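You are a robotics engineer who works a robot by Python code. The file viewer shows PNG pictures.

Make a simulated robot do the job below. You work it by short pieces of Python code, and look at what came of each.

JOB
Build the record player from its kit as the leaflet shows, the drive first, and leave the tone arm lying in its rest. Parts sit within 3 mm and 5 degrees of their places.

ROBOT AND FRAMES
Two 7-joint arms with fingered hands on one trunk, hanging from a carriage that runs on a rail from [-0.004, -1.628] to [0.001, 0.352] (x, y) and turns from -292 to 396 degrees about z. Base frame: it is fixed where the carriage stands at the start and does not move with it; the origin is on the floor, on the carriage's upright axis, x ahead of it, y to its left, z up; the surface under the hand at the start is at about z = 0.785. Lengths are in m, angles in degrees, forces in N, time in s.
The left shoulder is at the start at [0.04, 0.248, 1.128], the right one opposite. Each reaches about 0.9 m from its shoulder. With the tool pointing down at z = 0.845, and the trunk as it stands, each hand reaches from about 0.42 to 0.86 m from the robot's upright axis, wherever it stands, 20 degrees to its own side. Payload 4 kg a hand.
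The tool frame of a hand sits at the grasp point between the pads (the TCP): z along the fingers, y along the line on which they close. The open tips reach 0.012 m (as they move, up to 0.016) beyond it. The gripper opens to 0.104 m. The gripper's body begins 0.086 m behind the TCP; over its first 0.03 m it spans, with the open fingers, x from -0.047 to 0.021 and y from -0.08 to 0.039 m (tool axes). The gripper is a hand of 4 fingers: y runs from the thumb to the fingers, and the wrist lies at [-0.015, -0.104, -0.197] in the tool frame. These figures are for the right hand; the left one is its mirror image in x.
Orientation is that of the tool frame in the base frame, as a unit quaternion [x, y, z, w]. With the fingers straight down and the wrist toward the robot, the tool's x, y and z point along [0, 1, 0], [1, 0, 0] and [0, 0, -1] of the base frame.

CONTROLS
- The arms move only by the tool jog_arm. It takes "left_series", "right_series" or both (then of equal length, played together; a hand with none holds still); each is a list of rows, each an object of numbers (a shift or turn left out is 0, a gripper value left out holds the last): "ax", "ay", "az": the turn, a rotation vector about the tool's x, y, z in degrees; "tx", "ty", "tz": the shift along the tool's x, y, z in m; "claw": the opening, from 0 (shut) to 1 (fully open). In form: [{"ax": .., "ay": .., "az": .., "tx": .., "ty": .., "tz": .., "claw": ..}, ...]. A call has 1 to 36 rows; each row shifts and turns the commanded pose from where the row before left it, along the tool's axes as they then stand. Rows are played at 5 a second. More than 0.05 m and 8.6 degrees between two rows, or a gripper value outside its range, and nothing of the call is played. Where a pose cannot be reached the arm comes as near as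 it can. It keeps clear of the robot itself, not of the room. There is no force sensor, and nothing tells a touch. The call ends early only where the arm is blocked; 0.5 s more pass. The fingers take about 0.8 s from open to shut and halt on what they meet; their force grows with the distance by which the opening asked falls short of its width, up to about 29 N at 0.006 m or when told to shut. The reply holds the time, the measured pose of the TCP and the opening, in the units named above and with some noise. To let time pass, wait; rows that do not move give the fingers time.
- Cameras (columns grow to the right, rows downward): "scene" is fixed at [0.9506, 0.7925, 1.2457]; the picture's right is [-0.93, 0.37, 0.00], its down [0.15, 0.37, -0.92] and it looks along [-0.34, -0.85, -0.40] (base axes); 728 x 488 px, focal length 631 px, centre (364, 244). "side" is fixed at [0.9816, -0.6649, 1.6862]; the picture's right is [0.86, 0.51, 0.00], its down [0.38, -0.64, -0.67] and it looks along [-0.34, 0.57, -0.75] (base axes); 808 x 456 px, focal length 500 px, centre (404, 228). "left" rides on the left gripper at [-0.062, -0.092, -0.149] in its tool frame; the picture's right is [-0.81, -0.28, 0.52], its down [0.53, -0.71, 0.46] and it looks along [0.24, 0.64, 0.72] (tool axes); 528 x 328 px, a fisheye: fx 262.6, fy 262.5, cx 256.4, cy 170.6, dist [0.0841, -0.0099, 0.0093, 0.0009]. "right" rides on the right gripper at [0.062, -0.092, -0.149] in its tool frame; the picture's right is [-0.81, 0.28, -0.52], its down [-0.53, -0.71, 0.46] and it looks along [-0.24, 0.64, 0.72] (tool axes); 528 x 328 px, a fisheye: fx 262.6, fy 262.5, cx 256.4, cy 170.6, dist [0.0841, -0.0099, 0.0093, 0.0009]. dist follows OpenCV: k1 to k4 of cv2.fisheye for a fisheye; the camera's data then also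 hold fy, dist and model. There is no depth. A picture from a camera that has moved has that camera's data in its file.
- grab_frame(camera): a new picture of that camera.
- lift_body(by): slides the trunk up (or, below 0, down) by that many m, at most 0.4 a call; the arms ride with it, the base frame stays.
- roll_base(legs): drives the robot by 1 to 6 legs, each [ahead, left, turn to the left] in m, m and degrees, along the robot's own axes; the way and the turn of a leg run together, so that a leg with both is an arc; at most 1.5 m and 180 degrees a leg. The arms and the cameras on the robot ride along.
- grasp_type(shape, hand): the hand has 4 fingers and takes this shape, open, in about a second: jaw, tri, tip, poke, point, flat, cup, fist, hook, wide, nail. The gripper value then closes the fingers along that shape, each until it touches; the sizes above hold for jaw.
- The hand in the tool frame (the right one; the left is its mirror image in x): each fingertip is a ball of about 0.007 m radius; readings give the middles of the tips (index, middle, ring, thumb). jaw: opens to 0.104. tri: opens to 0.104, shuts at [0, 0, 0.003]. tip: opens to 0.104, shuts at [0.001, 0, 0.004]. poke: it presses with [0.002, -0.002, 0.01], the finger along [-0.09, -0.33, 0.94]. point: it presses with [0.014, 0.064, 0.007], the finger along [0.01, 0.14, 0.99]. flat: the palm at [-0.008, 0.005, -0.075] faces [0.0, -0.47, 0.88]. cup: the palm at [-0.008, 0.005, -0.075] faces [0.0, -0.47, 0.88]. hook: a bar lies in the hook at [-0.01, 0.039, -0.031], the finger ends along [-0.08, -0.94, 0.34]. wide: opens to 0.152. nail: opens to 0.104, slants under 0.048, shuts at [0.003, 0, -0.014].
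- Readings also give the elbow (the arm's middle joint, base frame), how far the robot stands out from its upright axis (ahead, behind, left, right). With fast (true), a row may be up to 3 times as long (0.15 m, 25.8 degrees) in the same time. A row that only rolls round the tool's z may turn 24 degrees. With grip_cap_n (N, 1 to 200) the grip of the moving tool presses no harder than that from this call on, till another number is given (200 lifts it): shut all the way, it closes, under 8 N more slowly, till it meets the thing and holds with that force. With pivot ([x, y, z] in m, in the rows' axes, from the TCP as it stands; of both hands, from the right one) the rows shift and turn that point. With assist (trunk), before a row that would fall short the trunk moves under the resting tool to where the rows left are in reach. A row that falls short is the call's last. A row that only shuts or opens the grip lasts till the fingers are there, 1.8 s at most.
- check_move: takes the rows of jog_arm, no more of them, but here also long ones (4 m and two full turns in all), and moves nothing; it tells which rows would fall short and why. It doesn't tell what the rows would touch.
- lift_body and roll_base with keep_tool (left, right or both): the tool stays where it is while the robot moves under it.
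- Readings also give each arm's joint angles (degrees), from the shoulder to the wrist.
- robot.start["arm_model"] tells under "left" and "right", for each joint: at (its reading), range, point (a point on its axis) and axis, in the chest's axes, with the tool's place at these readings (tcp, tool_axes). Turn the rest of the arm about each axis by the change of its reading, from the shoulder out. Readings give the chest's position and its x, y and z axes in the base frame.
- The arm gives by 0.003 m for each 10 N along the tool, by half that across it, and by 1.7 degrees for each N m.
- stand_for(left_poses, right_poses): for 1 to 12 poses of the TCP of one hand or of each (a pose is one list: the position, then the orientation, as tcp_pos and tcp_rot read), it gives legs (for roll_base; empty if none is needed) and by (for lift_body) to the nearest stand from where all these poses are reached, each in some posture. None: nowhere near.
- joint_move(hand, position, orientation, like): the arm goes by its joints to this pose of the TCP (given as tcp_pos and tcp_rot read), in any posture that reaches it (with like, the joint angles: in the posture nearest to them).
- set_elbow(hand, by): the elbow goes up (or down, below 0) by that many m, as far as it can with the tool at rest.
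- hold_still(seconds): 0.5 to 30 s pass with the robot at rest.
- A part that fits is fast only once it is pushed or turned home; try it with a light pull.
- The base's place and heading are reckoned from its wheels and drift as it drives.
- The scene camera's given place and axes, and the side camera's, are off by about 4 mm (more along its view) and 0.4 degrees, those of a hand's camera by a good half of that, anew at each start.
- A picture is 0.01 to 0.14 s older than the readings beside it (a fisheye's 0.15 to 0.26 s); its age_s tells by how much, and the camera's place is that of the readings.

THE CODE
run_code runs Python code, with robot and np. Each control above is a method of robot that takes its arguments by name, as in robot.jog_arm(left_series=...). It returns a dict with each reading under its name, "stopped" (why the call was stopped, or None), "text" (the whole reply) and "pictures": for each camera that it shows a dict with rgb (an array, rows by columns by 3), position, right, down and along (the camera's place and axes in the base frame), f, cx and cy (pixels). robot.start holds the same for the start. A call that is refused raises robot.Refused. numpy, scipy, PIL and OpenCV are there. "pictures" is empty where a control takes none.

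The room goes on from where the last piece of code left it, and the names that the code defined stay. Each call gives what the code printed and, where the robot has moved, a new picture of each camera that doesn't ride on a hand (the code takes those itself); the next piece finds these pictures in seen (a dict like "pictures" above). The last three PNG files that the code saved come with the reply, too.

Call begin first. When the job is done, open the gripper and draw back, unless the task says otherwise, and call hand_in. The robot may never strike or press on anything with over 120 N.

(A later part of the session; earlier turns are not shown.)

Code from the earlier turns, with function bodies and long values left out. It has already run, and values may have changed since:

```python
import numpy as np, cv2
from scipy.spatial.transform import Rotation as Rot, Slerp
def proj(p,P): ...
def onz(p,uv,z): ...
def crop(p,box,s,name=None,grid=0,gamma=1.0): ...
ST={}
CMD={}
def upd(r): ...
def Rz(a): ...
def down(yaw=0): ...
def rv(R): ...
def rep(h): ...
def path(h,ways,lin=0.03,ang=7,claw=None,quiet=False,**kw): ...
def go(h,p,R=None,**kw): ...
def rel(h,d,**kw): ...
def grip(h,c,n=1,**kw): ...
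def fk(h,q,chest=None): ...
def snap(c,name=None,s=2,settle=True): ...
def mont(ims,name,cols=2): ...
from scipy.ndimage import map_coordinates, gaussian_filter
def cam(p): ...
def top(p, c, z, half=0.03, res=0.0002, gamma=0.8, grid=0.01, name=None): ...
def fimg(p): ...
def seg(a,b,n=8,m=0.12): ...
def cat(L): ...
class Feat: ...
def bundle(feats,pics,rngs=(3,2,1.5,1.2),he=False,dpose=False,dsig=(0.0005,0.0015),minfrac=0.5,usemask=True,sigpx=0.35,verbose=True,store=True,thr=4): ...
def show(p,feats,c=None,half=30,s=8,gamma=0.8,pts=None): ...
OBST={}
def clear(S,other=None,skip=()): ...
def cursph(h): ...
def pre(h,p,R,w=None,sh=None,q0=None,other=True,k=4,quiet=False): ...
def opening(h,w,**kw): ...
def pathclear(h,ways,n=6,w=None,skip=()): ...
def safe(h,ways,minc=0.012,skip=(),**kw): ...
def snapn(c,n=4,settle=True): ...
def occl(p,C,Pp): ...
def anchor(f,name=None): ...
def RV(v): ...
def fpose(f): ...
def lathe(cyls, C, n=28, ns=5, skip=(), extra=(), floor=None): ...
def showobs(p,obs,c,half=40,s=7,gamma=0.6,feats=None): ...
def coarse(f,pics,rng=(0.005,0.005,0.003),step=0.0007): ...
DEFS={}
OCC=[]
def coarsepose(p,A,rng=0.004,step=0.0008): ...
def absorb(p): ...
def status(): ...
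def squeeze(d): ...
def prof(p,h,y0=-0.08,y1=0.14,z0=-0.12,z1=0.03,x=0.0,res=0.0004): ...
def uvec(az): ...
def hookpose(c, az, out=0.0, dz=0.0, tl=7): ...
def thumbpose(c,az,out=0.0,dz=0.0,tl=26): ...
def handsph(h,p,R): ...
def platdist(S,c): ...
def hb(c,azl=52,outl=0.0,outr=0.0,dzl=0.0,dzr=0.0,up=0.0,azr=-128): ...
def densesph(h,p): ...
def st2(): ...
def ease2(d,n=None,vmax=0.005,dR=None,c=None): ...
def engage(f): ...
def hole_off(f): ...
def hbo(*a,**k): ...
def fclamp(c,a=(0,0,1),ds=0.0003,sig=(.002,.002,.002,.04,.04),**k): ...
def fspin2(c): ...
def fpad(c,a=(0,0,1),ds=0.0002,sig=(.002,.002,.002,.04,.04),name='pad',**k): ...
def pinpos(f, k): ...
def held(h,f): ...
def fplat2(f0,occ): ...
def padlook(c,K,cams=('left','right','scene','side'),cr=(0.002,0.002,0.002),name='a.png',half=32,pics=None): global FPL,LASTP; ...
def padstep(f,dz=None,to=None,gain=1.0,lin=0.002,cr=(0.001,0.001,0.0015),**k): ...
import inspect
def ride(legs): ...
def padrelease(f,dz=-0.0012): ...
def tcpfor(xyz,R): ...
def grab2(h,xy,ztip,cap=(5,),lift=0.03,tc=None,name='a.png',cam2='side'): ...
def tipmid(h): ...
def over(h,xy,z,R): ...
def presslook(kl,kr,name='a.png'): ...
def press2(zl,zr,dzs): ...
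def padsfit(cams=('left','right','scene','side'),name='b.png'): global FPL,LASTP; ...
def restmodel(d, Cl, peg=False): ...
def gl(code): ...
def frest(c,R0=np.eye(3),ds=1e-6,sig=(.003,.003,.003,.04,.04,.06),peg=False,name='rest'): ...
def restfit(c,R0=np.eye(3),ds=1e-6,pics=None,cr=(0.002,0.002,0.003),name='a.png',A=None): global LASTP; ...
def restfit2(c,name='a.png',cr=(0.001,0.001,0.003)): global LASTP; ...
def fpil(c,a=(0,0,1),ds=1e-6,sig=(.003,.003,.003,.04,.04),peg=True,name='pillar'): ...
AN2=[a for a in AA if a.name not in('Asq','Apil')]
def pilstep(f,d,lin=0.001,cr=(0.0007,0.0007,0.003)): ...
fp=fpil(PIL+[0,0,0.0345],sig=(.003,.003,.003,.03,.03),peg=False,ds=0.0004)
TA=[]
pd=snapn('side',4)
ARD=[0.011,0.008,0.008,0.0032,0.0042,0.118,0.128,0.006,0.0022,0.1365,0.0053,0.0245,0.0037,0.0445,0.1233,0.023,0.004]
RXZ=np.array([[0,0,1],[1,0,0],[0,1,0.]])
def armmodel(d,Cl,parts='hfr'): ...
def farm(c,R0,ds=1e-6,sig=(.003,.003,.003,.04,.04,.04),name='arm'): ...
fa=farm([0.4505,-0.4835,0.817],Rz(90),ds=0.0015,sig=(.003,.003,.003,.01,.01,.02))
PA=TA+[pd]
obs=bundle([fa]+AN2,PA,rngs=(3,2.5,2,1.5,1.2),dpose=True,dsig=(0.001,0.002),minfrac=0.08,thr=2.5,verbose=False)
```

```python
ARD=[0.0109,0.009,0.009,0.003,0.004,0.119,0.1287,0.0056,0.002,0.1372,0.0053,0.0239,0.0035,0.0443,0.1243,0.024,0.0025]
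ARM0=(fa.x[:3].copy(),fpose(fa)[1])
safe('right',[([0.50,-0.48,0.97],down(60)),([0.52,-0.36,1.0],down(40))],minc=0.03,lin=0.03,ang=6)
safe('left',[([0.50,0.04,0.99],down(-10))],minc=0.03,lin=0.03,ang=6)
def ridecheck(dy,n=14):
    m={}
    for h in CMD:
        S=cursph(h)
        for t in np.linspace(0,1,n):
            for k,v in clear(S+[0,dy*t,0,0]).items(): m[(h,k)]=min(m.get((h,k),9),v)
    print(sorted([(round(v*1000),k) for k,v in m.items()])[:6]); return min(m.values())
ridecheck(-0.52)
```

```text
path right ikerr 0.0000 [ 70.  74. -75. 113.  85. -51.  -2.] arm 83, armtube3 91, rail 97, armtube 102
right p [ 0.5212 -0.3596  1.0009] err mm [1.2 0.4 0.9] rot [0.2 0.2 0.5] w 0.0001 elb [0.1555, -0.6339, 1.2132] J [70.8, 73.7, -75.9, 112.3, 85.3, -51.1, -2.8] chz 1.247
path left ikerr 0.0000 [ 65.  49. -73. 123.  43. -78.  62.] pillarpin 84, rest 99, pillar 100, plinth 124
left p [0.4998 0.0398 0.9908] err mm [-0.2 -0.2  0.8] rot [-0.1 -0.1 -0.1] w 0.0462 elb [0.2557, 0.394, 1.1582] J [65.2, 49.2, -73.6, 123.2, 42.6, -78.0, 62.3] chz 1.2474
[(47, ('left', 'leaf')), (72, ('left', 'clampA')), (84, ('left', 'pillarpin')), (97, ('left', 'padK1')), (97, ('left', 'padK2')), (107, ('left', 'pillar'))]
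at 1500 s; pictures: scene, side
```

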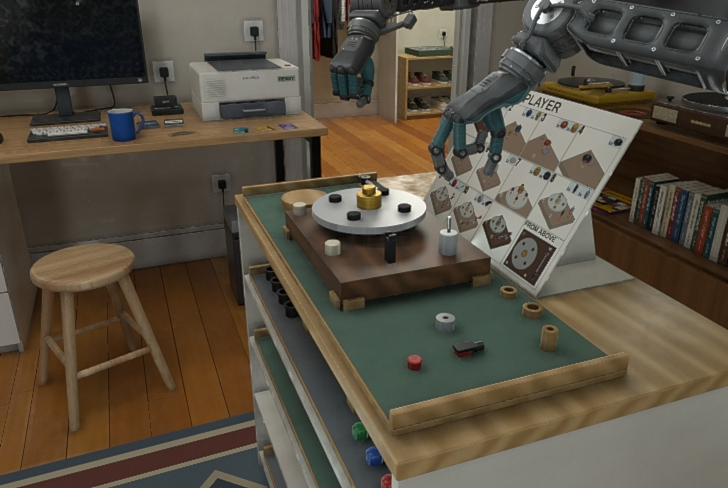

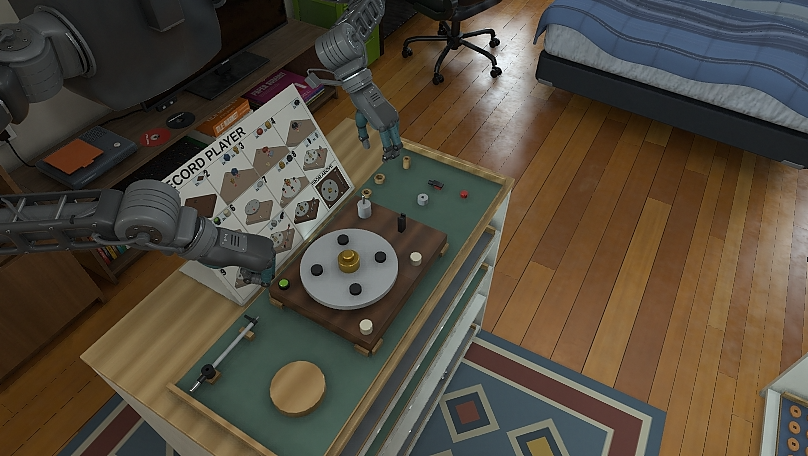

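```python
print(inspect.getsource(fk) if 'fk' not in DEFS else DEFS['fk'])
ps=snap('scene'); q=cam(ps)
for nm,uv,z in (('desk front right',(327,128),0.75),('desk back right',(305,112),0.75),('desk leg foot',(313,180),0.45),('stool seat',(82,260),0.45),('table -y +x corner',(238,197),0.7855),('wall base',(150,255),0.0)):
    print(nm,np.round(onz(q,uv,z),2))
c0=np.array(ST['chest position']); A0=np.array(ST['chest axes'])
sv=ST['chest position']
for by in (-0.6,-0.7,-0.78,-0.85):
  for dz in (0,0.08):
    ST['chest position']=[c0[0],by,c0[2]+dz]
    for z in (0.822,0.93):
        print(by,dz,z,end=' '); s,c_=pre('left',[0.451,-0.484,z],down(0),other=False,w=0.036,k=6,q0=[55,60,-80,120,30,-60,70],quiet=True)
        print(np.round(s[0]),'%.4f'%s[1],'elbow',np.round(s[3][3],2),'leaf %.0f'%(c_['leaf']*1000),'rail %.0f'%(c_['rail']*1000))
ST['chest position']=sv
```

```text
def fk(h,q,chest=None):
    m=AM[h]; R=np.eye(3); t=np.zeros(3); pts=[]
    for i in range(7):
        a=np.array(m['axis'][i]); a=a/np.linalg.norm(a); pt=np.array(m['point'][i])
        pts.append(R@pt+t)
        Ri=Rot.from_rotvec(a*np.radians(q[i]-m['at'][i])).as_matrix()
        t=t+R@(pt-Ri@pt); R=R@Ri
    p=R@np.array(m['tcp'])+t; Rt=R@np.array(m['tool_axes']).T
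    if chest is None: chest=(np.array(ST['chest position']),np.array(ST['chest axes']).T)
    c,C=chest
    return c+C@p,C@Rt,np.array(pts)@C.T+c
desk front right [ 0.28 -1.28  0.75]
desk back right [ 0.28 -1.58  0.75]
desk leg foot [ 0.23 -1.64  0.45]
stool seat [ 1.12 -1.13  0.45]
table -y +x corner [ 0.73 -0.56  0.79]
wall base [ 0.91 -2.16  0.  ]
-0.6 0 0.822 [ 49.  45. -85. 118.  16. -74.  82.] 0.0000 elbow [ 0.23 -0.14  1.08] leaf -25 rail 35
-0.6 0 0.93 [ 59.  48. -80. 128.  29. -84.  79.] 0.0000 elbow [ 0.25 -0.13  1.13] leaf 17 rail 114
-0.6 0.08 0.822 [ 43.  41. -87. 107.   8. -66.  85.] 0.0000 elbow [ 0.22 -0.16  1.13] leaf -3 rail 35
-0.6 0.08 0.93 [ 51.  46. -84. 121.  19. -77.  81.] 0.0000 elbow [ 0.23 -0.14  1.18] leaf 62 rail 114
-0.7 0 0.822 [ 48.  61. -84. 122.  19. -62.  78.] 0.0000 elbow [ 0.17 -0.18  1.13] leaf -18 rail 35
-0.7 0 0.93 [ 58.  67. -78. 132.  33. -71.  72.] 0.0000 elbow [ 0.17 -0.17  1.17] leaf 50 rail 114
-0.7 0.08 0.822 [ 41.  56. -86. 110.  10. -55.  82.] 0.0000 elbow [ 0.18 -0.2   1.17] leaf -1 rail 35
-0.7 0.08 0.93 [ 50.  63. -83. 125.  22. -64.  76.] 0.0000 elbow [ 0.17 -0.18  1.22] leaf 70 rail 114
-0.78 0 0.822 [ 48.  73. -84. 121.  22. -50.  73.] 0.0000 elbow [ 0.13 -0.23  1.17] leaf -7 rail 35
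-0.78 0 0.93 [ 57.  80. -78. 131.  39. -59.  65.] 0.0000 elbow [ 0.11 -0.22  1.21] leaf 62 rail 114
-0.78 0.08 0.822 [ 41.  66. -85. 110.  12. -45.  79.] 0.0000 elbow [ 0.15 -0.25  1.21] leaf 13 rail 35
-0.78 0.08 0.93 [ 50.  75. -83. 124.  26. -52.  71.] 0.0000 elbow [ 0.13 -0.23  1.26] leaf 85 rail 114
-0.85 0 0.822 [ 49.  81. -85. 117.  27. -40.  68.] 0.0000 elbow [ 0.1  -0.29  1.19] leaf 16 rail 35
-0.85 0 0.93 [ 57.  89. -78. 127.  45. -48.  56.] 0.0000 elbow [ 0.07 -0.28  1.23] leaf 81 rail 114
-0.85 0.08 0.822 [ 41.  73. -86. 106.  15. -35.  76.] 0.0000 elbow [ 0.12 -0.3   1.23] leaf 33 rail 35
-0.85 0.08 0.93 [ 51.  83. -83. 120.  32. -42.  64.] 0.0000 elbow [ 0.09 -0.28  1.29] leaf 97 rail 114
at 1500 s; pictures: none, as the robot has not moved
```

```python
for by in (-0.88,-0.92,-0.96,-1.0):
    ST['chest position']=[c0[0],by,c0[2]]
    for z in (0.822,0.93):
      for q0 in ([55,60,-80,120,30,-60,70],[65,70,-90,120,40,-50,60]):
        print(by,z,end=' '); s,c_=pre('left',[0.451,-0.484,z],down(0),other=False,w=0.036,k=6,q0=q0,quiet=True)
        print(np.round(s[0]),'%.4f'%s[1],'elbow',np.round(s[3][3],2),'leaf %.0f'%(c_['leaf']*1000))
ST['chest position']=sv
```

```text
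-0.88 0.822 [ 49.  83. -85. 115.  30. -35.  64.] 0.0000 elbow [ 0.09 -0.31  1.2 ] leaf 27
-0.88 0.822 [ 58.  83. -95. 115.  30. -35.  65.] 0.0000 elbow [ 0.09 -0.31  1.21] leaf 28
-0.88 0.93 [ 57.  92. -78. 125.  49. -44.  51.] 0.0000 elbow [ 0.06 -0.31  1.24] leaf 89
-0.88 0.93 [ 67.  92. -88. 125.  49. -44.  50.] 0.0000 elbow [ 0.05 -0.31  1.24] leaf 88
-0.92 0.822 [ 49.  86. -86. 111.  36. -30.  58.] 0.0000 elbow [ 0.08 -0.35  1.22] leaf 43
-0.92 0.822 [ 59.  86. -95. 111.  35. -29.  59.] 0.0000 elbow [ 0.08 -0.35  1.22] leaf 43
-0.92 0.93 [ 57.  95. -78. 121.  55. -39.  43.] 0.0000 elbow [ 0.04 -0.35  1.25] leaf 97
-0.92 0.93 [ 66.  95. -88. 121.  55. -40.  42.] 0.0000 elbow [ 0.04 -0.35  1.25] leaf 96
-0.96 0.822 [ 50.  88. -86. 107.  44. -25.  49.] 0.0000 elbow [ 0.07 -0.39  1.22] leaf 58
-0.96 0.822 [ 59.  88. -96. 107.  43. -24.  49.] 0.0000 elbow [ 0.07 -0.39  1.22] leaf 59
-0.96 0.93 [ 57.  97. -79. 116.  63. -35.  34.] 0.0000 elbow [ 0.03 -0.39  1.26] leaf 105
-0.96 0.93 [ 66.  97. -88. 116.  63. -36.  33.] 0.0000 elbow [ 0.03 -0.39  1.25] leaf 104
-1.0 0.822 [ 49.  89. -86. 101.  56. -20.  36.] 0.0000 elbow [ 0.06 -0.43  1.23] leaf 70
-1.0 0.822 [ 59.  89. -96. 101.  55. -20.  36.] 0.0000 elbow [ 0.06 -0.43  1.23] leaf 70
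-1.0 0.93 [ 58.  99. -80. 111.  72. -32.  23.] 0.0000 elbow [ 0.02 -0.43  1.26] leaf 114
-1.0 0.93 [ 67.  99. -88. 111.  72. -34.  22.] 0.0000 elbow [ 0.02 -0.43  1.26] leaf 112
at 1500 s; pictures: none, as the robot has not moved
```

```python
safe('right',[([0.52,-0.28,1.03],down(40))],minc=0.03,lin=0.03,ang=6)
if ridecheck(-0.84,24)>0.04:
    ride([[0,-0.5,0]])
```

```text
path right ikerr 0.0000 [ 75.  65. -76. 116.  77. -57.  12.] clampA 149, platter 153, padK2 157, padK3 172
right p [ 0.5208 -0.2799  1.0325] err mm [0.8 0.1 2.5] rot [0.  0.1 0.5] w 0.0001 elb [0.2053, -0.6092, 1.2144] J [75.9, 64.8, -76.7, 115.8, 77.8, -56.6, 11.9] chz 1.247
[(47, ('left', 'leaf')), (71, ('left', 'clampA')), (83, ('left', 'pillarpin')), (97, ('left', 'padK1')), (97, ('left', 'padK2')), (107, ('left', 'pillar'))]
None
chest [-0.0014 -0.5817  1.2475] [0.   0.   0.32]
left p [ 0.4982 -0.4594  0.9904] err mm [-1.4 -1.1  0.4] rot [ 0.1 -0.1 -0.3] w 0.0462 elb [0.2509, -0.1083, 1.1605] J [65.2, 49.2, -73.6, 123.2, 42.7, -78.0, 62.1] chz 1.2475
right p [ 0.5191 -0.779   1.0322] err mm [-1.4 -0.8  2.2] rot [0.1 0.2 0.4] w 0.0001 elb [0.2025, -1.114, 1.2087] J [75.8, 64.9, -76.7, 115.8, 77.9, -56.5, 11.8] chz 1.2475
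at 1505 s; pictures: scene, side
```

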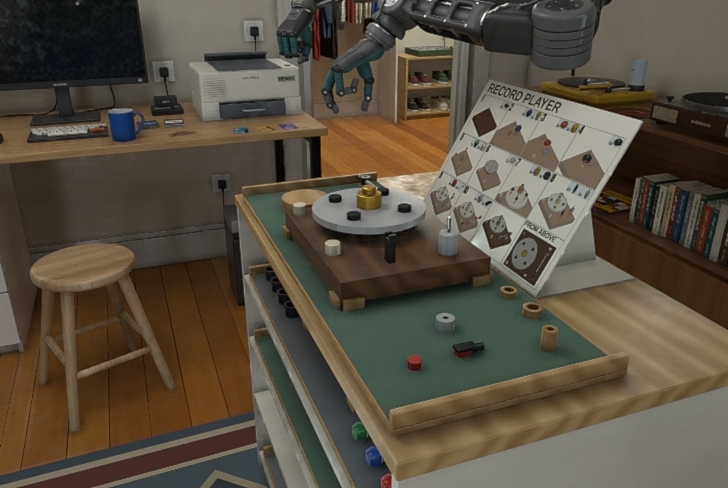

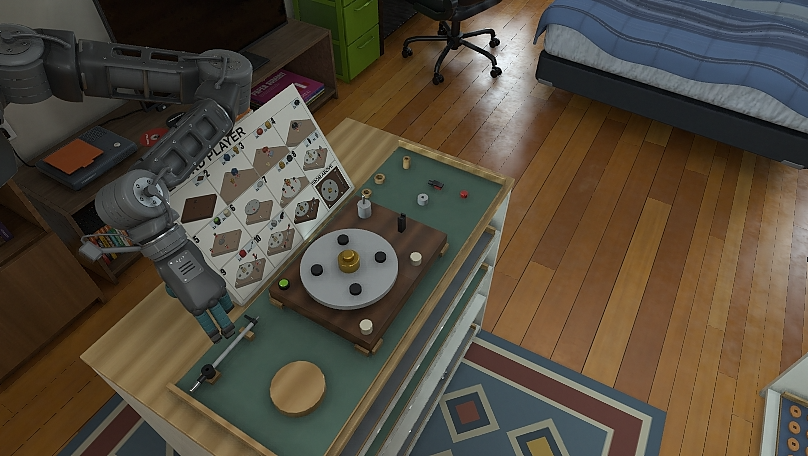

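```python
ride([[0,-0.34,0]])
opening('left',0.038)
R=down(0)
safe('left',[([0.47,-0.52,0.98],R),([0.4513,-0.484,0.94],R),([0.4513,-0.484,0.865],R,0.012)],minc=0.015,lin=0.03,ang=5)
pl=snapn('left',4); pd=snapn('side',4)
fa=farm(*ARM0)
mont([show(pl,[fa],c=[0.451,-0.45,0.815],half=110,s=3.5,gamma=0.6),show(pd,[fa],c=[0.451,-0.45,0.815],half=70,s=5.5)],'a.png',2)
```

```text
None
chest [-0.0023 -0.9216  1.2466] [-0.01  0.    0.41]
left p [ 0.4972 -0.7982  0.9906] err mm [-1.3 -0.8  0.6] rot [ 0.   0.  -0.3] w 0.0462 elb [0.2508, -0.4474, 1.1571] J [65.2, 49.2, -73.6, 123.2, 42.7, -78.0, 62.1] chz 1.2466
right p [ 0.5182 -1.1184  1.0334] err mm [-1.7 -1.1  3.4] rot [0.1 0.2 0.5] w 0.0001 elb [0.2036, -1.4498, 1.2135] J [75.8, 64.9, -76.7, 115.8, 77.9, -56.5, 11.8] chz 1.2466
left width 0.0391 tips [[-0.0082, 0.0251, 0.004], [0.0088, 0.0272, 0.004], [0.0253, -0.0064, -0.0559], [0.0007, -0.0265, 0.0037]] None
path left ikerr 0.0000 [ 51.  90. -82. 115.  44. -33.  50.] arm 30, armtube3 39, armtube 54, rail 57
left p [ 0.4501 -0.485   0.866 ] err mm [-1.2 -1.   1. ] rot [ 0.   0.  -0.6] w 0.0391 elb [0.0603, -0.3504, 1.2303] J [45.5, 89.9, -76.0, 115.2, 44.8, -32.9, 49.7] chz 1.2466
at 1513 s; pictures: scene, side, a.png
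```

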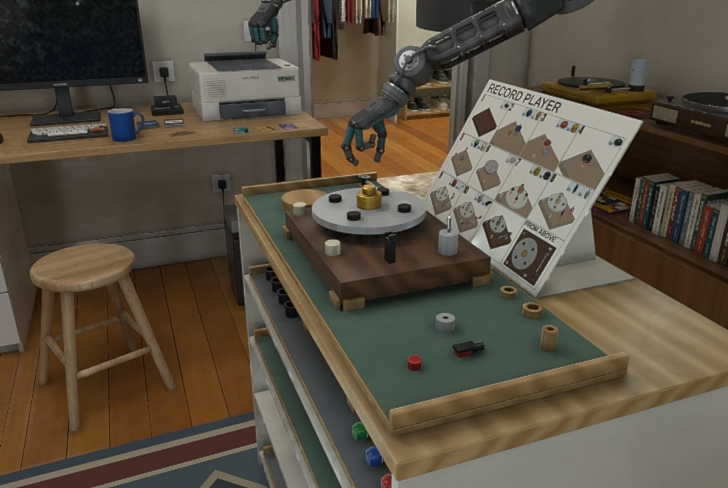

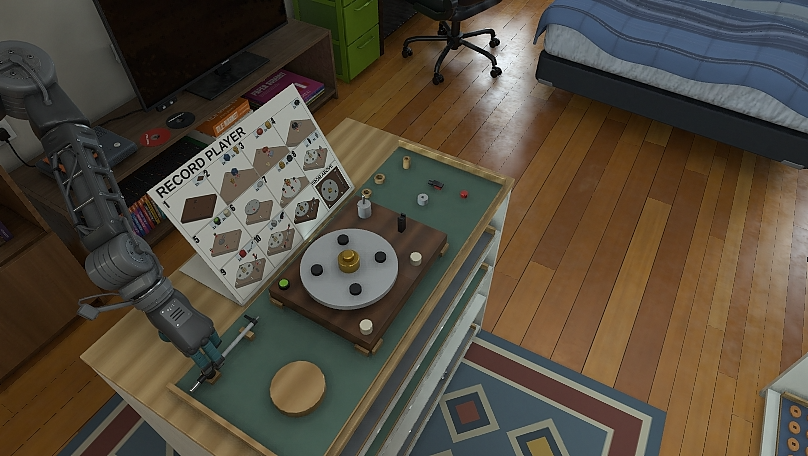

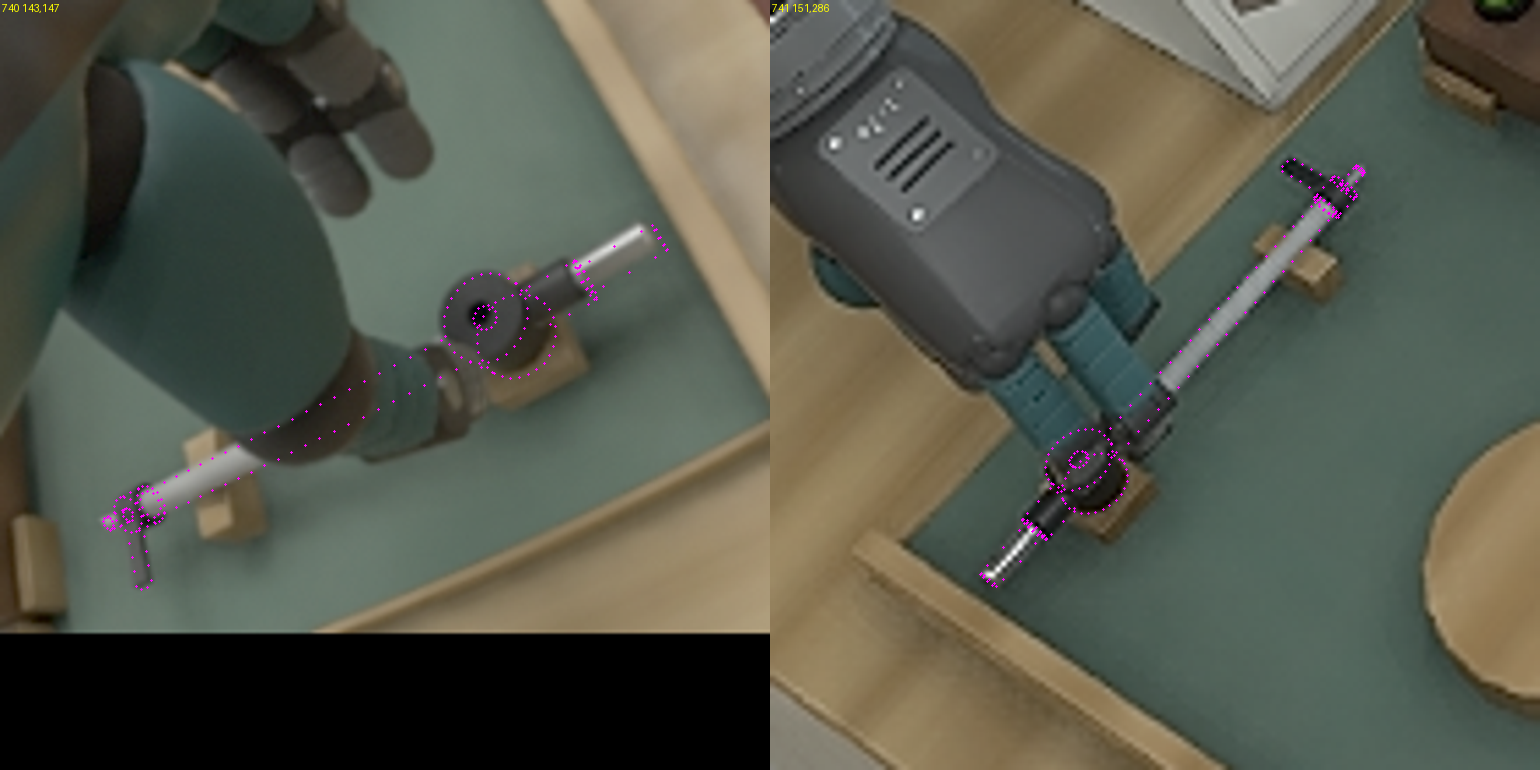

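```python
AARM=anchor(fa,'Aarm')
def selfcal(h,A,show_=True,c=None,name='a.png'):
    p=snapn(h,4); coarsepose(p,A); obs=bundle(A,[p],rngs=(3,2,1.5,1.2),dpose=True,dsig=(0.003,0.004),minfrac=0.08,thr=2.5,verbose=False)
    print(h,'dpose',np.round(p['dpose']*1000,1),[(o[1].name,int(o[4].sum())) for o in obs])
    if show_: mont([showobs(p,obs,c,70,5,gamma=0.6)],name,1)
    return p
p=selfcal('left',[AARM]+AN2,show_=False); absorb(p)
for k in ('arm','armtube','armtube2','armtube3'): OBST.pop(k,None)
hub=ARM0[0]; R=Rz(-0.3)@down(0)
print(pathclear('left',[([hub[0],hub[1],0.821],R)]))
path('left',[([hub[0],hub[1],0.86],R),([hub[0],hub[1],0.835],R,0.008),([hub[0],hub[1],0.8212],R,0.004)])
p=selfcal('left',[AARM]+AN2,c=hub)
print('hub in tool',np.round(CMD['left'][1].T@(hub-CMD['left'][0]-p['dpose'][:3])*1000,1))
```

```text
left dpose [-2.5 -1.5  2.1 -1.3  1.7 -6.1] [('Aarm', 101), ('AlampA', 7)]
path left ikerr 0.0000 [ 43.  86. -78. 110.  37. -30.  55.] mat 14, table 24, rail 34, leaf 42
0.01400000000000002
left p [ 0.4539 -0.4843  0.8202] err mm [ 2.6 -0.3 -1. ] rot [ 0.   0.  -0.3] w 0.0391 elb [0.0793, -0.3545, 1.2072] J [42.1, 85.3, -77.7, 109.8, 37.4, -29.5, 54.7] chz 1.2466
left dpose [-0.8 -0.8  1.   6.1  2.  -1.4] [('Aarm', 99)]
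hub in tool [0.8 0.8 7.2]
at 1516 s; pictures: scene, side, a.png
```

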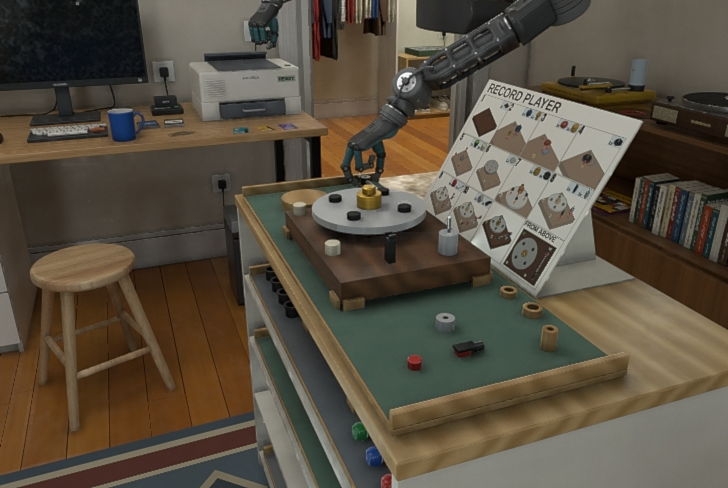

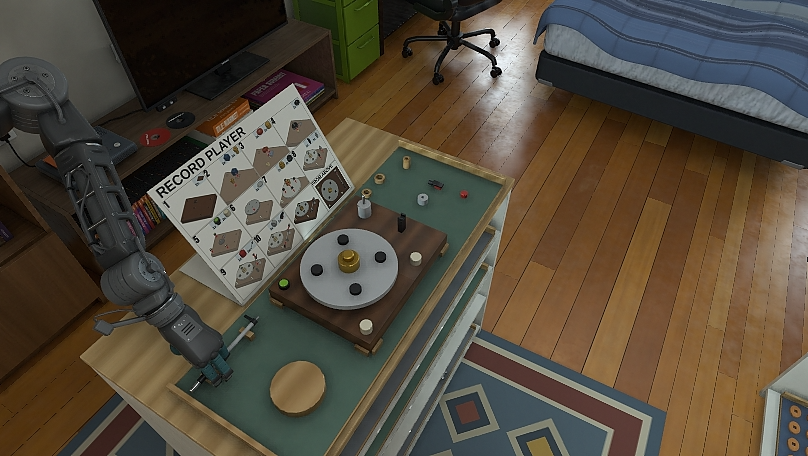

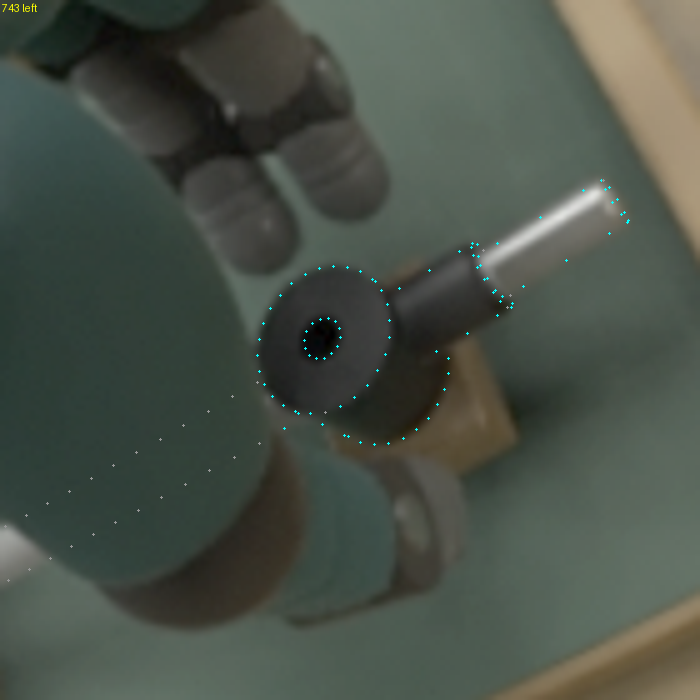

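```python
rel('left',[0.002,0.0006,-0.0015],lin=0.002,quiet=True)
opening('left',0.028)
grip('left',0,n=4,grip_cap_n=3); grip('left',0,n=3,grip_cap_n=8); grip('left',0,n=3,grip_cap_n=13)
z0=CMD['left'][0].copy()
path('left',[(z0+[0,0,0.006],None,0.002),(z0+[0,0,0.03],None,0.006)])
def armlook(c,R0,cams=('left','side'),A=None,cr=(0.002,0.002,0.002),name='a.png',cc=None,half=(100,70),sig=(.003,.003,.003,.04,.04,.04),n=4):
    global LASTP
    A=AN2 if A is None else A
    P=[snapn(cm,n,settle=(i==0)) for i,cm in enumerate(cams)]; LASTP=P
    f=farm(c,R0,sig=sig)
    if A:
        for p in P: coarsepose(p,A)
        bundle(A,P,rngs=(3,2,1.5),dpose=True,minfrac=0.1,thr=2.5,verbose=False)
    if cr is not None: coarse(f,P,cr,0.0005)
    obs=bundle([f]+A,P,rngs=(3,2,1.5,1.2),dpose=bool(A),minfrac=0.06,thr=2.5,verbose=False)
    t,R=fpose(f); print('arm',np.round(t*1000,2),'rot',np.round(rv(R),2),'x',np.round(R[:,0],4),'z',np.round(R[:,2],4),[int(o[4].sum()) for o in obs if o[1] is f],[(p['cam'],np.round(p['dpose'][:3]*1000,1).tolist()) for p in P if 'dpose' in p and p['cam'] in('left','right')])
    if name: mont([showobs(p,obs,t+R[:,0]*0.04 if cc is None else cc,half[p['cam'] not in('left','right')],260/half[p['cam'] not in('left','right')],gamma=0.6,feats=[f]) for p in P],name,3)
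    return f
fa=armlook(ARM0[0]+[0,0,0.03],ARM0[1],A=[]); print(ST['left_fingertips'])
```

```text
left width 0.0292 tips [[-0.0083, 0.0208, 0.0044], [0.0093, 0.021, 0.0039], [0.024, -0.0067, -0.057], [-0.0003, -0.0202, 0.0028]] None
left width 0.0169 tips [[-0.0086, 0.0141, 0.0043], [0.0086, 0.0133, 0.0033], [0.0253, -0.0074, -0.0586], [0.001, -0.0164, 0.0035]] None
left width 0.0156 tips [[-0.0086, 0.0141, 0.0043], [0.0086, 0.0133, 0.0033], [0.0255, -0.0051, -0.0632], [0.0001, -0.0148, 0.0026]] None
left width 0.0146 tips [[-0.0086, 0.0141, 0.0043], [0.008, 0.0132, 0.0034], [0.0251, -0.0042, -0.0651], [0.0001, -0.0148, 0.0026]] None
left p [ 0.4554 -0.4839  0.8484] err mm [ 2.1 -0.5 -1.3] rot [ 0.   0.  -0.3] w 0.0141 elb [0.07, -0.3491, 1.2233] J [43.8, 87.8, -75.9, 112.6, 42.8, -31.7, 50.7] chz 1.2466
arm [ 455.88 -484.65  845.83] rot [ 2.32  0.82 92.89] x [-0.0503  0.9986  0.0174] z [ 0.0351 -0.0157  0.9993] [77, 95] []
[[-0.0086, 0.0141, 0.0043], [0.008, 0.0132, 0.0034], [0.025, -0.0035, -0.066], [-0.0008, -0.0148, 0.0032]]
at 1523 s; pictures: scene, side, a.png
```

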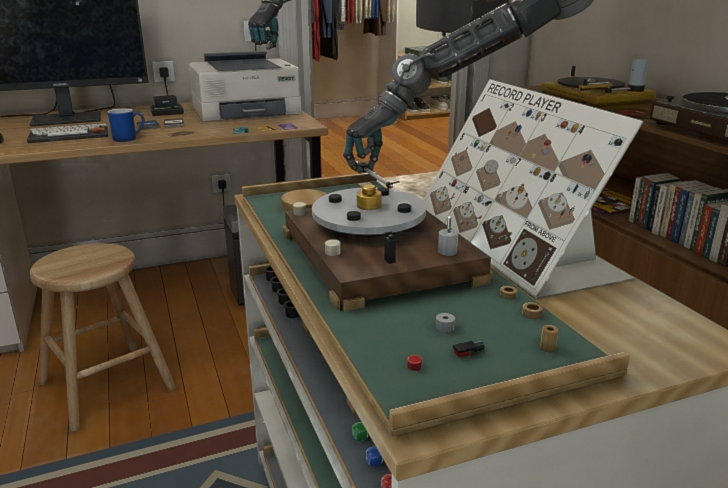

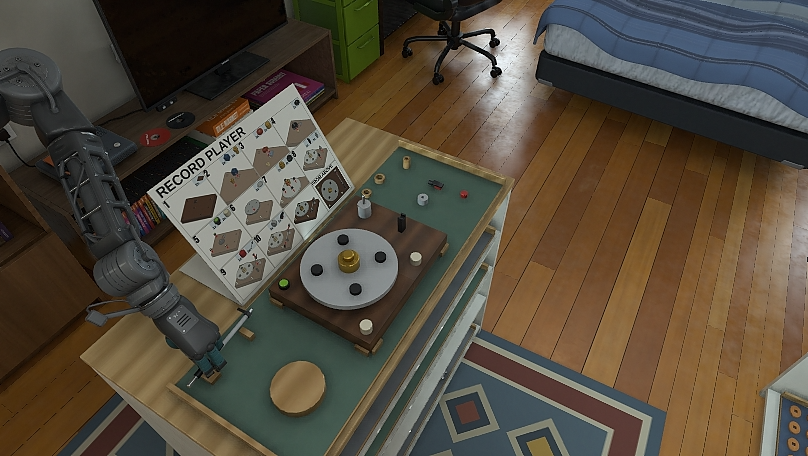

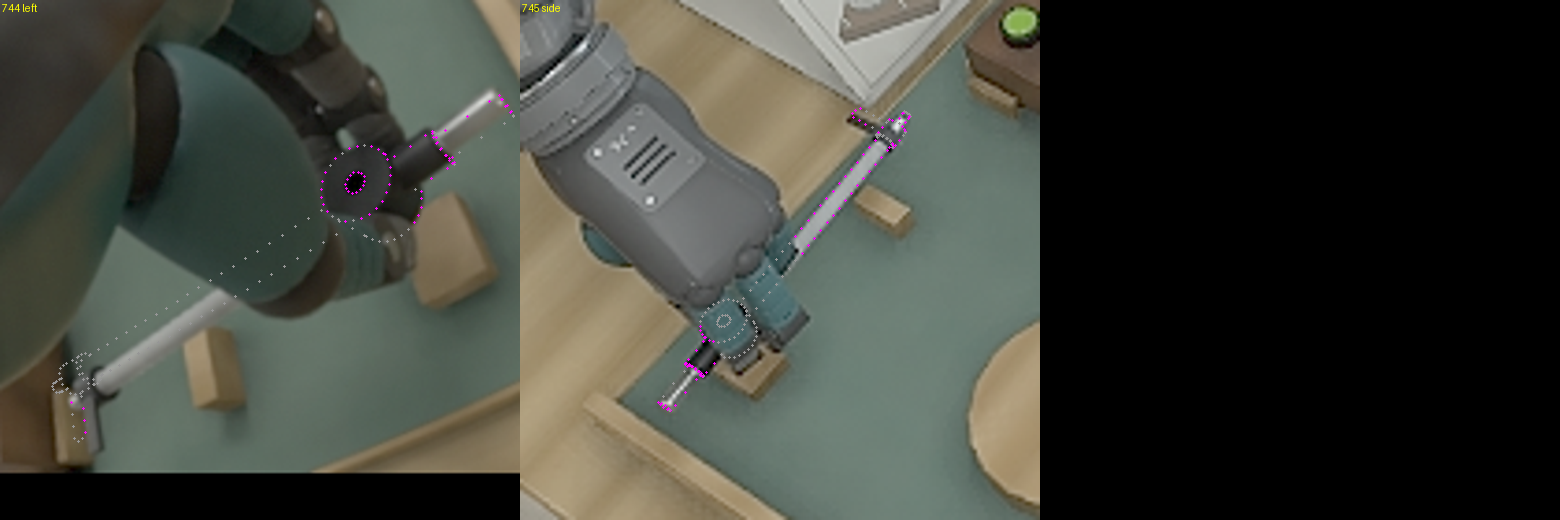

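```python
def score(pics,Pw,Tw):
    sc=0
    for p in pics:
        q=cam(p); Pp,T=Pw[p['id']],Tw[p['id']]; uv=proj(q,Pp); t=proj(q,Pp+T*1e-4)-uv; t/=np.linalg.norm(t,axis=-1,keepdims=True); n=np.stack([t[...,1],-t[...,0]],-1); F=fimg(p); G=0
        for k in range(3):
            a=map_coordinates(F[k],[uv[...,1]+0.7*n[...,1],uv[...,0]+0.7*n[...,0]],order=1,mode='nearest'); b=map_coordinates(F[k],[uv[...,1]-0.7*n[...,1],uv[...,0]-0.7*n[...,0]],order=1,mode='nearest'); G=G+(a-b)**2
        G=np.sqrt(G/3); sc=sc+(G/(G+10)).sum(-1)
    return sc
def coarserot(f,pics,yr=10,pr=8,st=0.4):
    c,R=fpose(f); g=np.meshgrid(np.arange(-yr,yr+.01,st),np.arange(-pr,pr+.01,st),indexing='ij'); Y,Pt=g[0].ravel(),g[1].ravel()
    Rs=Rot.from_rotvec(Y[:,None]*R[:,2]+Pt[:,None]*R[:,1],degrees=True).as_matrix(); Pw={};Tw={}; use=[]
    for p in pics:
        C=cam(p)['position']; Pp,T=f.fn(f.x,C); ok=T.any(1)&~occl(p,C,Pp)
        if ok.sum()<5: continue
        Pw[p['id']]=c+np.einsum('nij,kj->nki',Rs,Pp[ok]-c); Tw[p['id']]=np.einsum('nij,kj->nki',Rs,T[ok]); use.append(p)
    i=np.argmax(score(use,Pw,Tw)); print('coarserot',round(Y[i],1),round(Pt[i],1)); return c,Rs[i]@R
def armlook(c,R0,cams=('left','side'),A=None,cr=(0.002,0.002,0.002),name='a.png',cc=None,half=(100,70),sig=(.003,.003,.003,.04,.04,.04),n=4,rot=None,pics=None):
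    global LASTP
    A=AN2 if A is None else A
    P=pics or [snapn(cm,n,settle=(i==0)) for i,cm in enumerate(cams)]; LASTP=P
    f=farm(c,R0,sig=sig)
    if A:
        for p in P: coarsepose(p,A)
        bundle(A,P,rngs=(3,2,1.5),dpose=True,minfrac=0.1,thr=2.5,verbose=False)
    if rot is not None: f=farm(*coarserot(f,P,*rot),sig=sig)
    if cr is not None: coarse(f,P,cr,0.0005)
    if rot is not None: f=farm(*coarserot(f,P,2,2,0.2),sig=sig)
    obs=bundle([f]+A,P,rngs=(2,1.5,1.2),dpose=bool(A),minfrac=0.06,thr=2.5,verbose=False)
    t,R=fpose(f); print('arm',np.round(t*1000,2),'yaw %.2f pitch(up) %.2f'%(np.degrees(np.arctan2(R[1,0],R[0,0])),np.degrees(np.arcsin(R[2,0]))),'roll %.2f'%np.degrees(np.arcsin(R[2,1])),[int(o[4].sum()) for o in obs if o[1] is f],[(p['cam'],np.round(p['dpose'][:3]*1000,1).tolist()) for p in P if 'dpose' in p and p['cam'] in('left','right')])
    if name: mont([showobs(p,obs,t+R[:,0]*0.04 if cc is None else cc,half[p['cam'] not in('left','right')],260/half[p['cam'] not in('left','right')],gamma=0.6,feats=[f]) for p in P],name,3)
    return f
fa=armlook(CMD['left'][0]+[-0.0005,0,-0.0055],ARM0[1],A=[],pics=LASTP,rot=(10,8))
```

```text
coarserot 5.6 4.0
coarserot -0.8 -1.4
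arm [ 456.14 -484.82  845.26] yaw 95.05 pitch(up) -1.74 roll 1.99 [93, 113] []
at 1523 s; pictures: a.png
```

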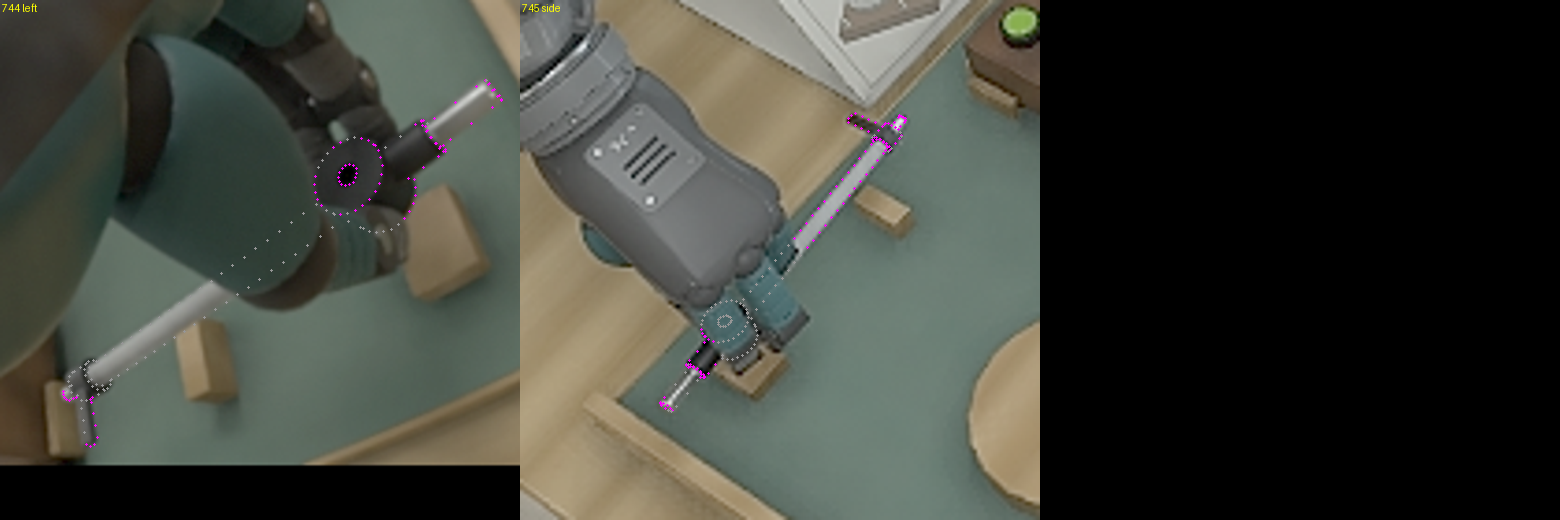

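```python
p0=LASTP[0]
safe('left',[([0.455,-0.484,0.90],None,0.01),([0.48,-0.50,0.98],None)],minc=0.02,lin=0.012)
p1=snapn('left',3); upd(robot.hold_still(seconds=4)); p2=snapn('left',3)
mont([crop(p,(130,130,350,328),2.4,gamma=0.6) for p in (p0,p1,p2)],'a.png',3)
```

```text
path left ikerr 0.0000 [ 54.  91. -65. 119.  63. -48.  38.] mat 51, rail 52, leaf 59, table 61
left p [ 0.4825 -0.5005  0.9798] err mm [ 2.5 -0.5 -0.2] rot [ 0.   0.  -0.3] w 0.0121 elb [0.0613, -0.3485, 1.2426] J [52.1, 91.0, -64.0, 118.9, 62.7, -47.7, 37.9] chz 1.2466
at 1531 s; pictures: scene, side, a.png
```

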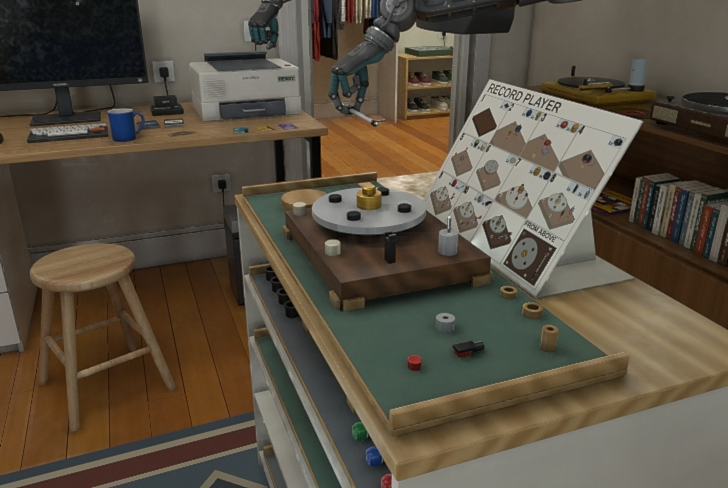

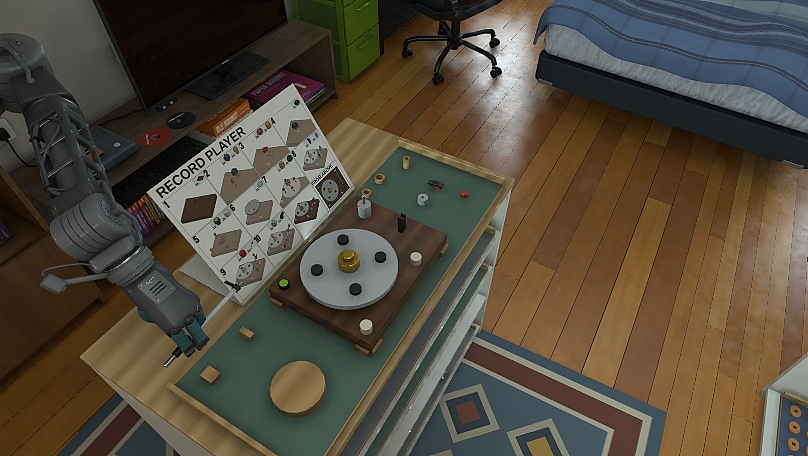

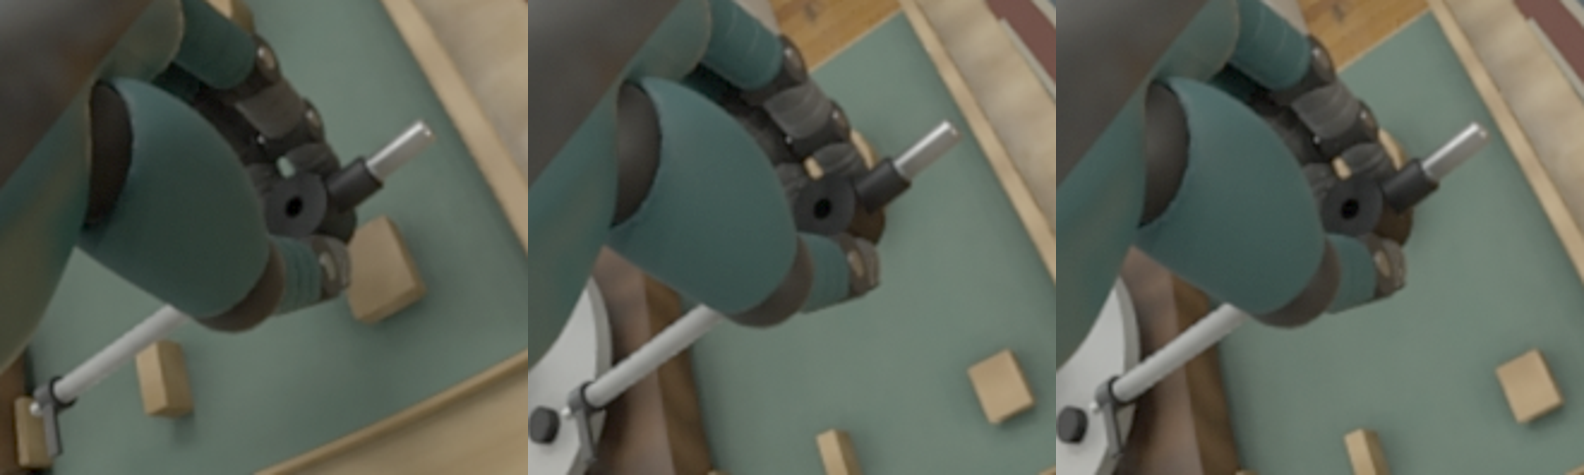

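```python
print(ST['left_fingertips'])
c0=np.array(ST['chest position'])
for by in (-0.8,-0.68,-0.56):
    ST['chest position']=[c0[0],by,c0[2]]; pre('left',*CMD['left'],other=False)
ST['chest position']=list(c0)
def ridekeep(legs,keep):
    c0=np.array(ST['chest position']); A0=np.array(ST['chest axes']).T
    r=upd(robot.roll_base(legs=legs,keep_tool=keep)); print(r['stopped']); upd(robot.hold_still(seconds=0.5))
    c1=np.array(ST['chest position']); A1=np.array(ST['chest axes']).T; dR=Rz(rv(A1@A0.T)[2]); print('chest',c1)
    for h in CMD:
        if h!=keep and keep!='both': p,R=CMD[h]; CMD[h]=(np.r_[(c1+dR@(p-c0))[:2],p[2]],dR@R)
        rep(h)
ridekeep([[0,0.36,0]],'left'); print(ST['left_fingertips'])
print(ridecheck(0.48))
p3=snapn('left',3); mont([crop(p,(130,130,350,328),2.4,gamma=0.6) for p in (p2,p3)],'a.png',3)
```

```text
[[-0.0086, 0.0141, 0.0043], [0.008, 0.0132, 0.0034], [0.025, -0.0035, -0.066], [-0.0001, -0.0154, 0.0032]]
pre left [ 54.  77. -64. 128.  48. -64.  56.] err 0.0000 0.0 | leaf 89, rail 159, mat 173, stand 175
pre left [ 59.  57. -69. 128.  39. -81.  68.] err 0.0000 0.0 | leaf 44, rail 159, mat 173, stand 175
pre left [ 63.  35. -75. 121.  34. -92.  76.] err 0.0000 0.0 | leaf 30, rail 159, mat 173, stand 175
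None
chest [-0.0009 -0.565   1.2463]
left p [ 0.4823 -0.502   0.9799] err mm [ 2.3 -2.  -0.1] rot [ 0.   0.  -0.3] w 0.0121 elb [0.2826, -0.1559, 1.1126] J [59.1, 34.8, -70.8, 120.9, 32.2, -93.4, 73.2] chz 1.2463
right p [ 0.5197 -0.7602  1.0321] err mm [-1.6  0.4  2.1] rot [0.1 0.2 0.5] w 0.0001 elb [0.201, -1.0944, 1.2128] J [75.9, 64.9, -76.6, 115.8, 78.0, -56.6, 11.8] chz 1.2463
[[-0.0086, 0.0141, 0.0043], [0.0082, 0.0141, 0.0045], [0.025, -0.0035, -0.066], [-0.0001, -0.0141, 0.0027]]
[(12, ('left', 'leaf')), (70, ('left', 'pillarpin')), (76, ('left', 'clampA')), (87, ('left', 'padK2')), (88, ('left', 'padK1')), (96, ('left', 'pillar'))]
0.01208509933402288
at 1540 s; pictures: scene, side, a.png
```

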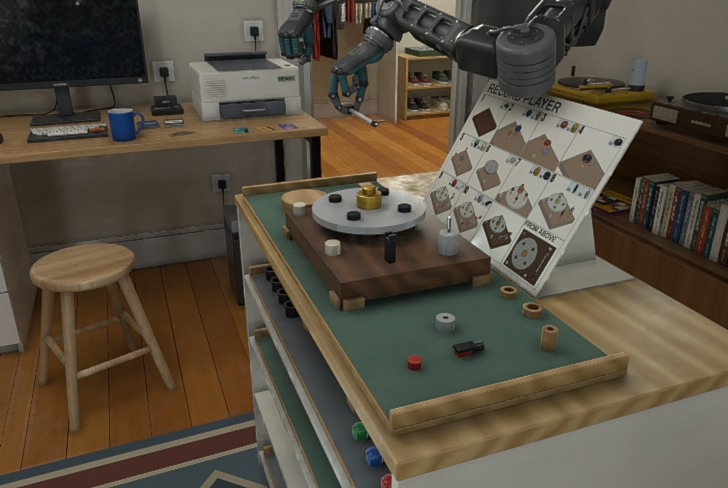

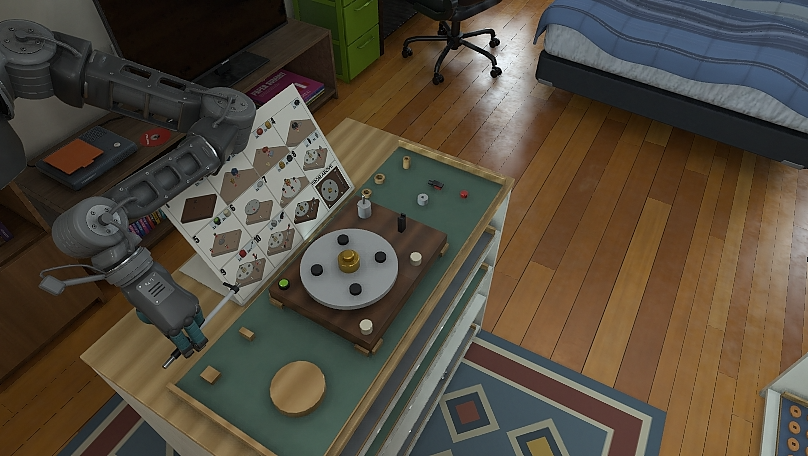

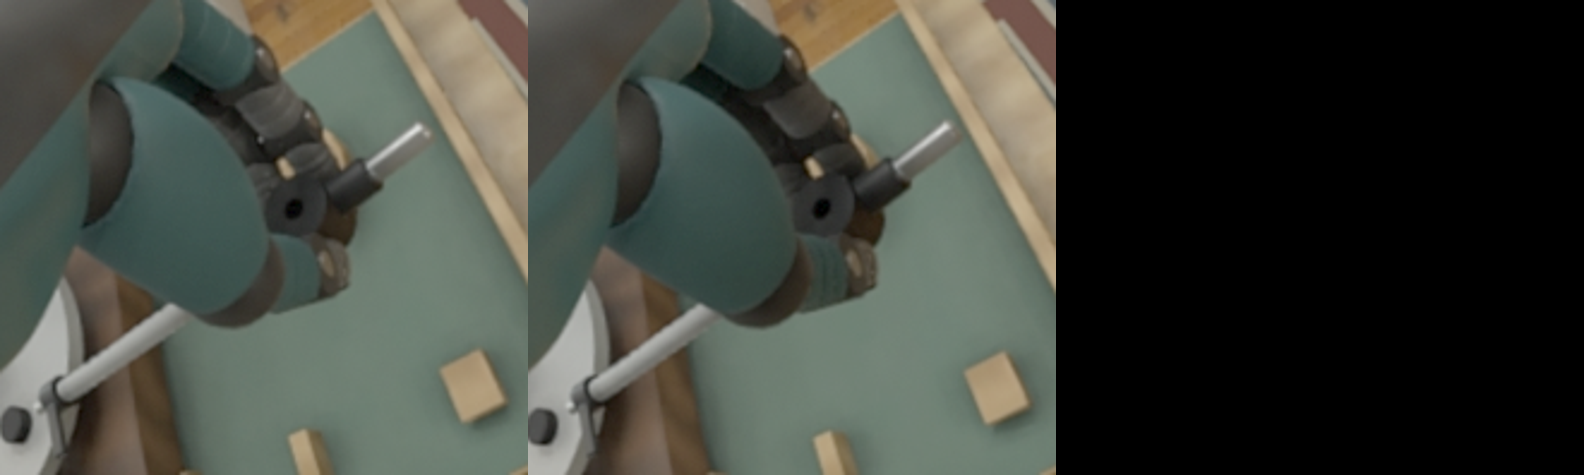

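```python
print(pathclear('left',[([0.52,-0.45,1.0],None)]))
go('left',[0.52,-0.45,1.0],lin=0.012)
r=upd(robot.set_elbow(hand='left',by=0.03)); print(r['stopped']); rep('left')
print(ridecheck(0.485))
```

```text
path left ikerr 0.0000 [ 61.  42. -66. 118.  38. -88.  66.] leaf 14, rail 163, other 167, stand 172
0.013713169257183758
left p [ 0.5231 -0.4517  0.9989] err mm [ 3.1 -1.7 -1.1] rot [-0.1  0.1 -0.3] w 0.0121 elb [0.2736, -0.1208, 1.1269] J [60.3, 40.9, -66.0, 117.7, 37.6, -88.3, 65.6] chz 1.2463
None
left p [ 0.5231 -0.4522  0.9989] err mm [ 3.1 -2.2 -1.1] rot [ 0.   0.  -0.3] w 0.0121 elb [0.2792, -0.1132, 1.1534] J [66.1, 42.5, -72.6, 117.6, 40.2, -85.4, 69.1] chz 1.2491
[(47, ('left', 'leaf')), (81, ('left', 'clampA')), (91, ('left', 'pillarpin')), (107, ('left', 'padK1')), (107, ('left', 'padK2')), (114, ('left', 'rest'))]
0.04695466673154253
at 1543 s; pictures: scene, side
```

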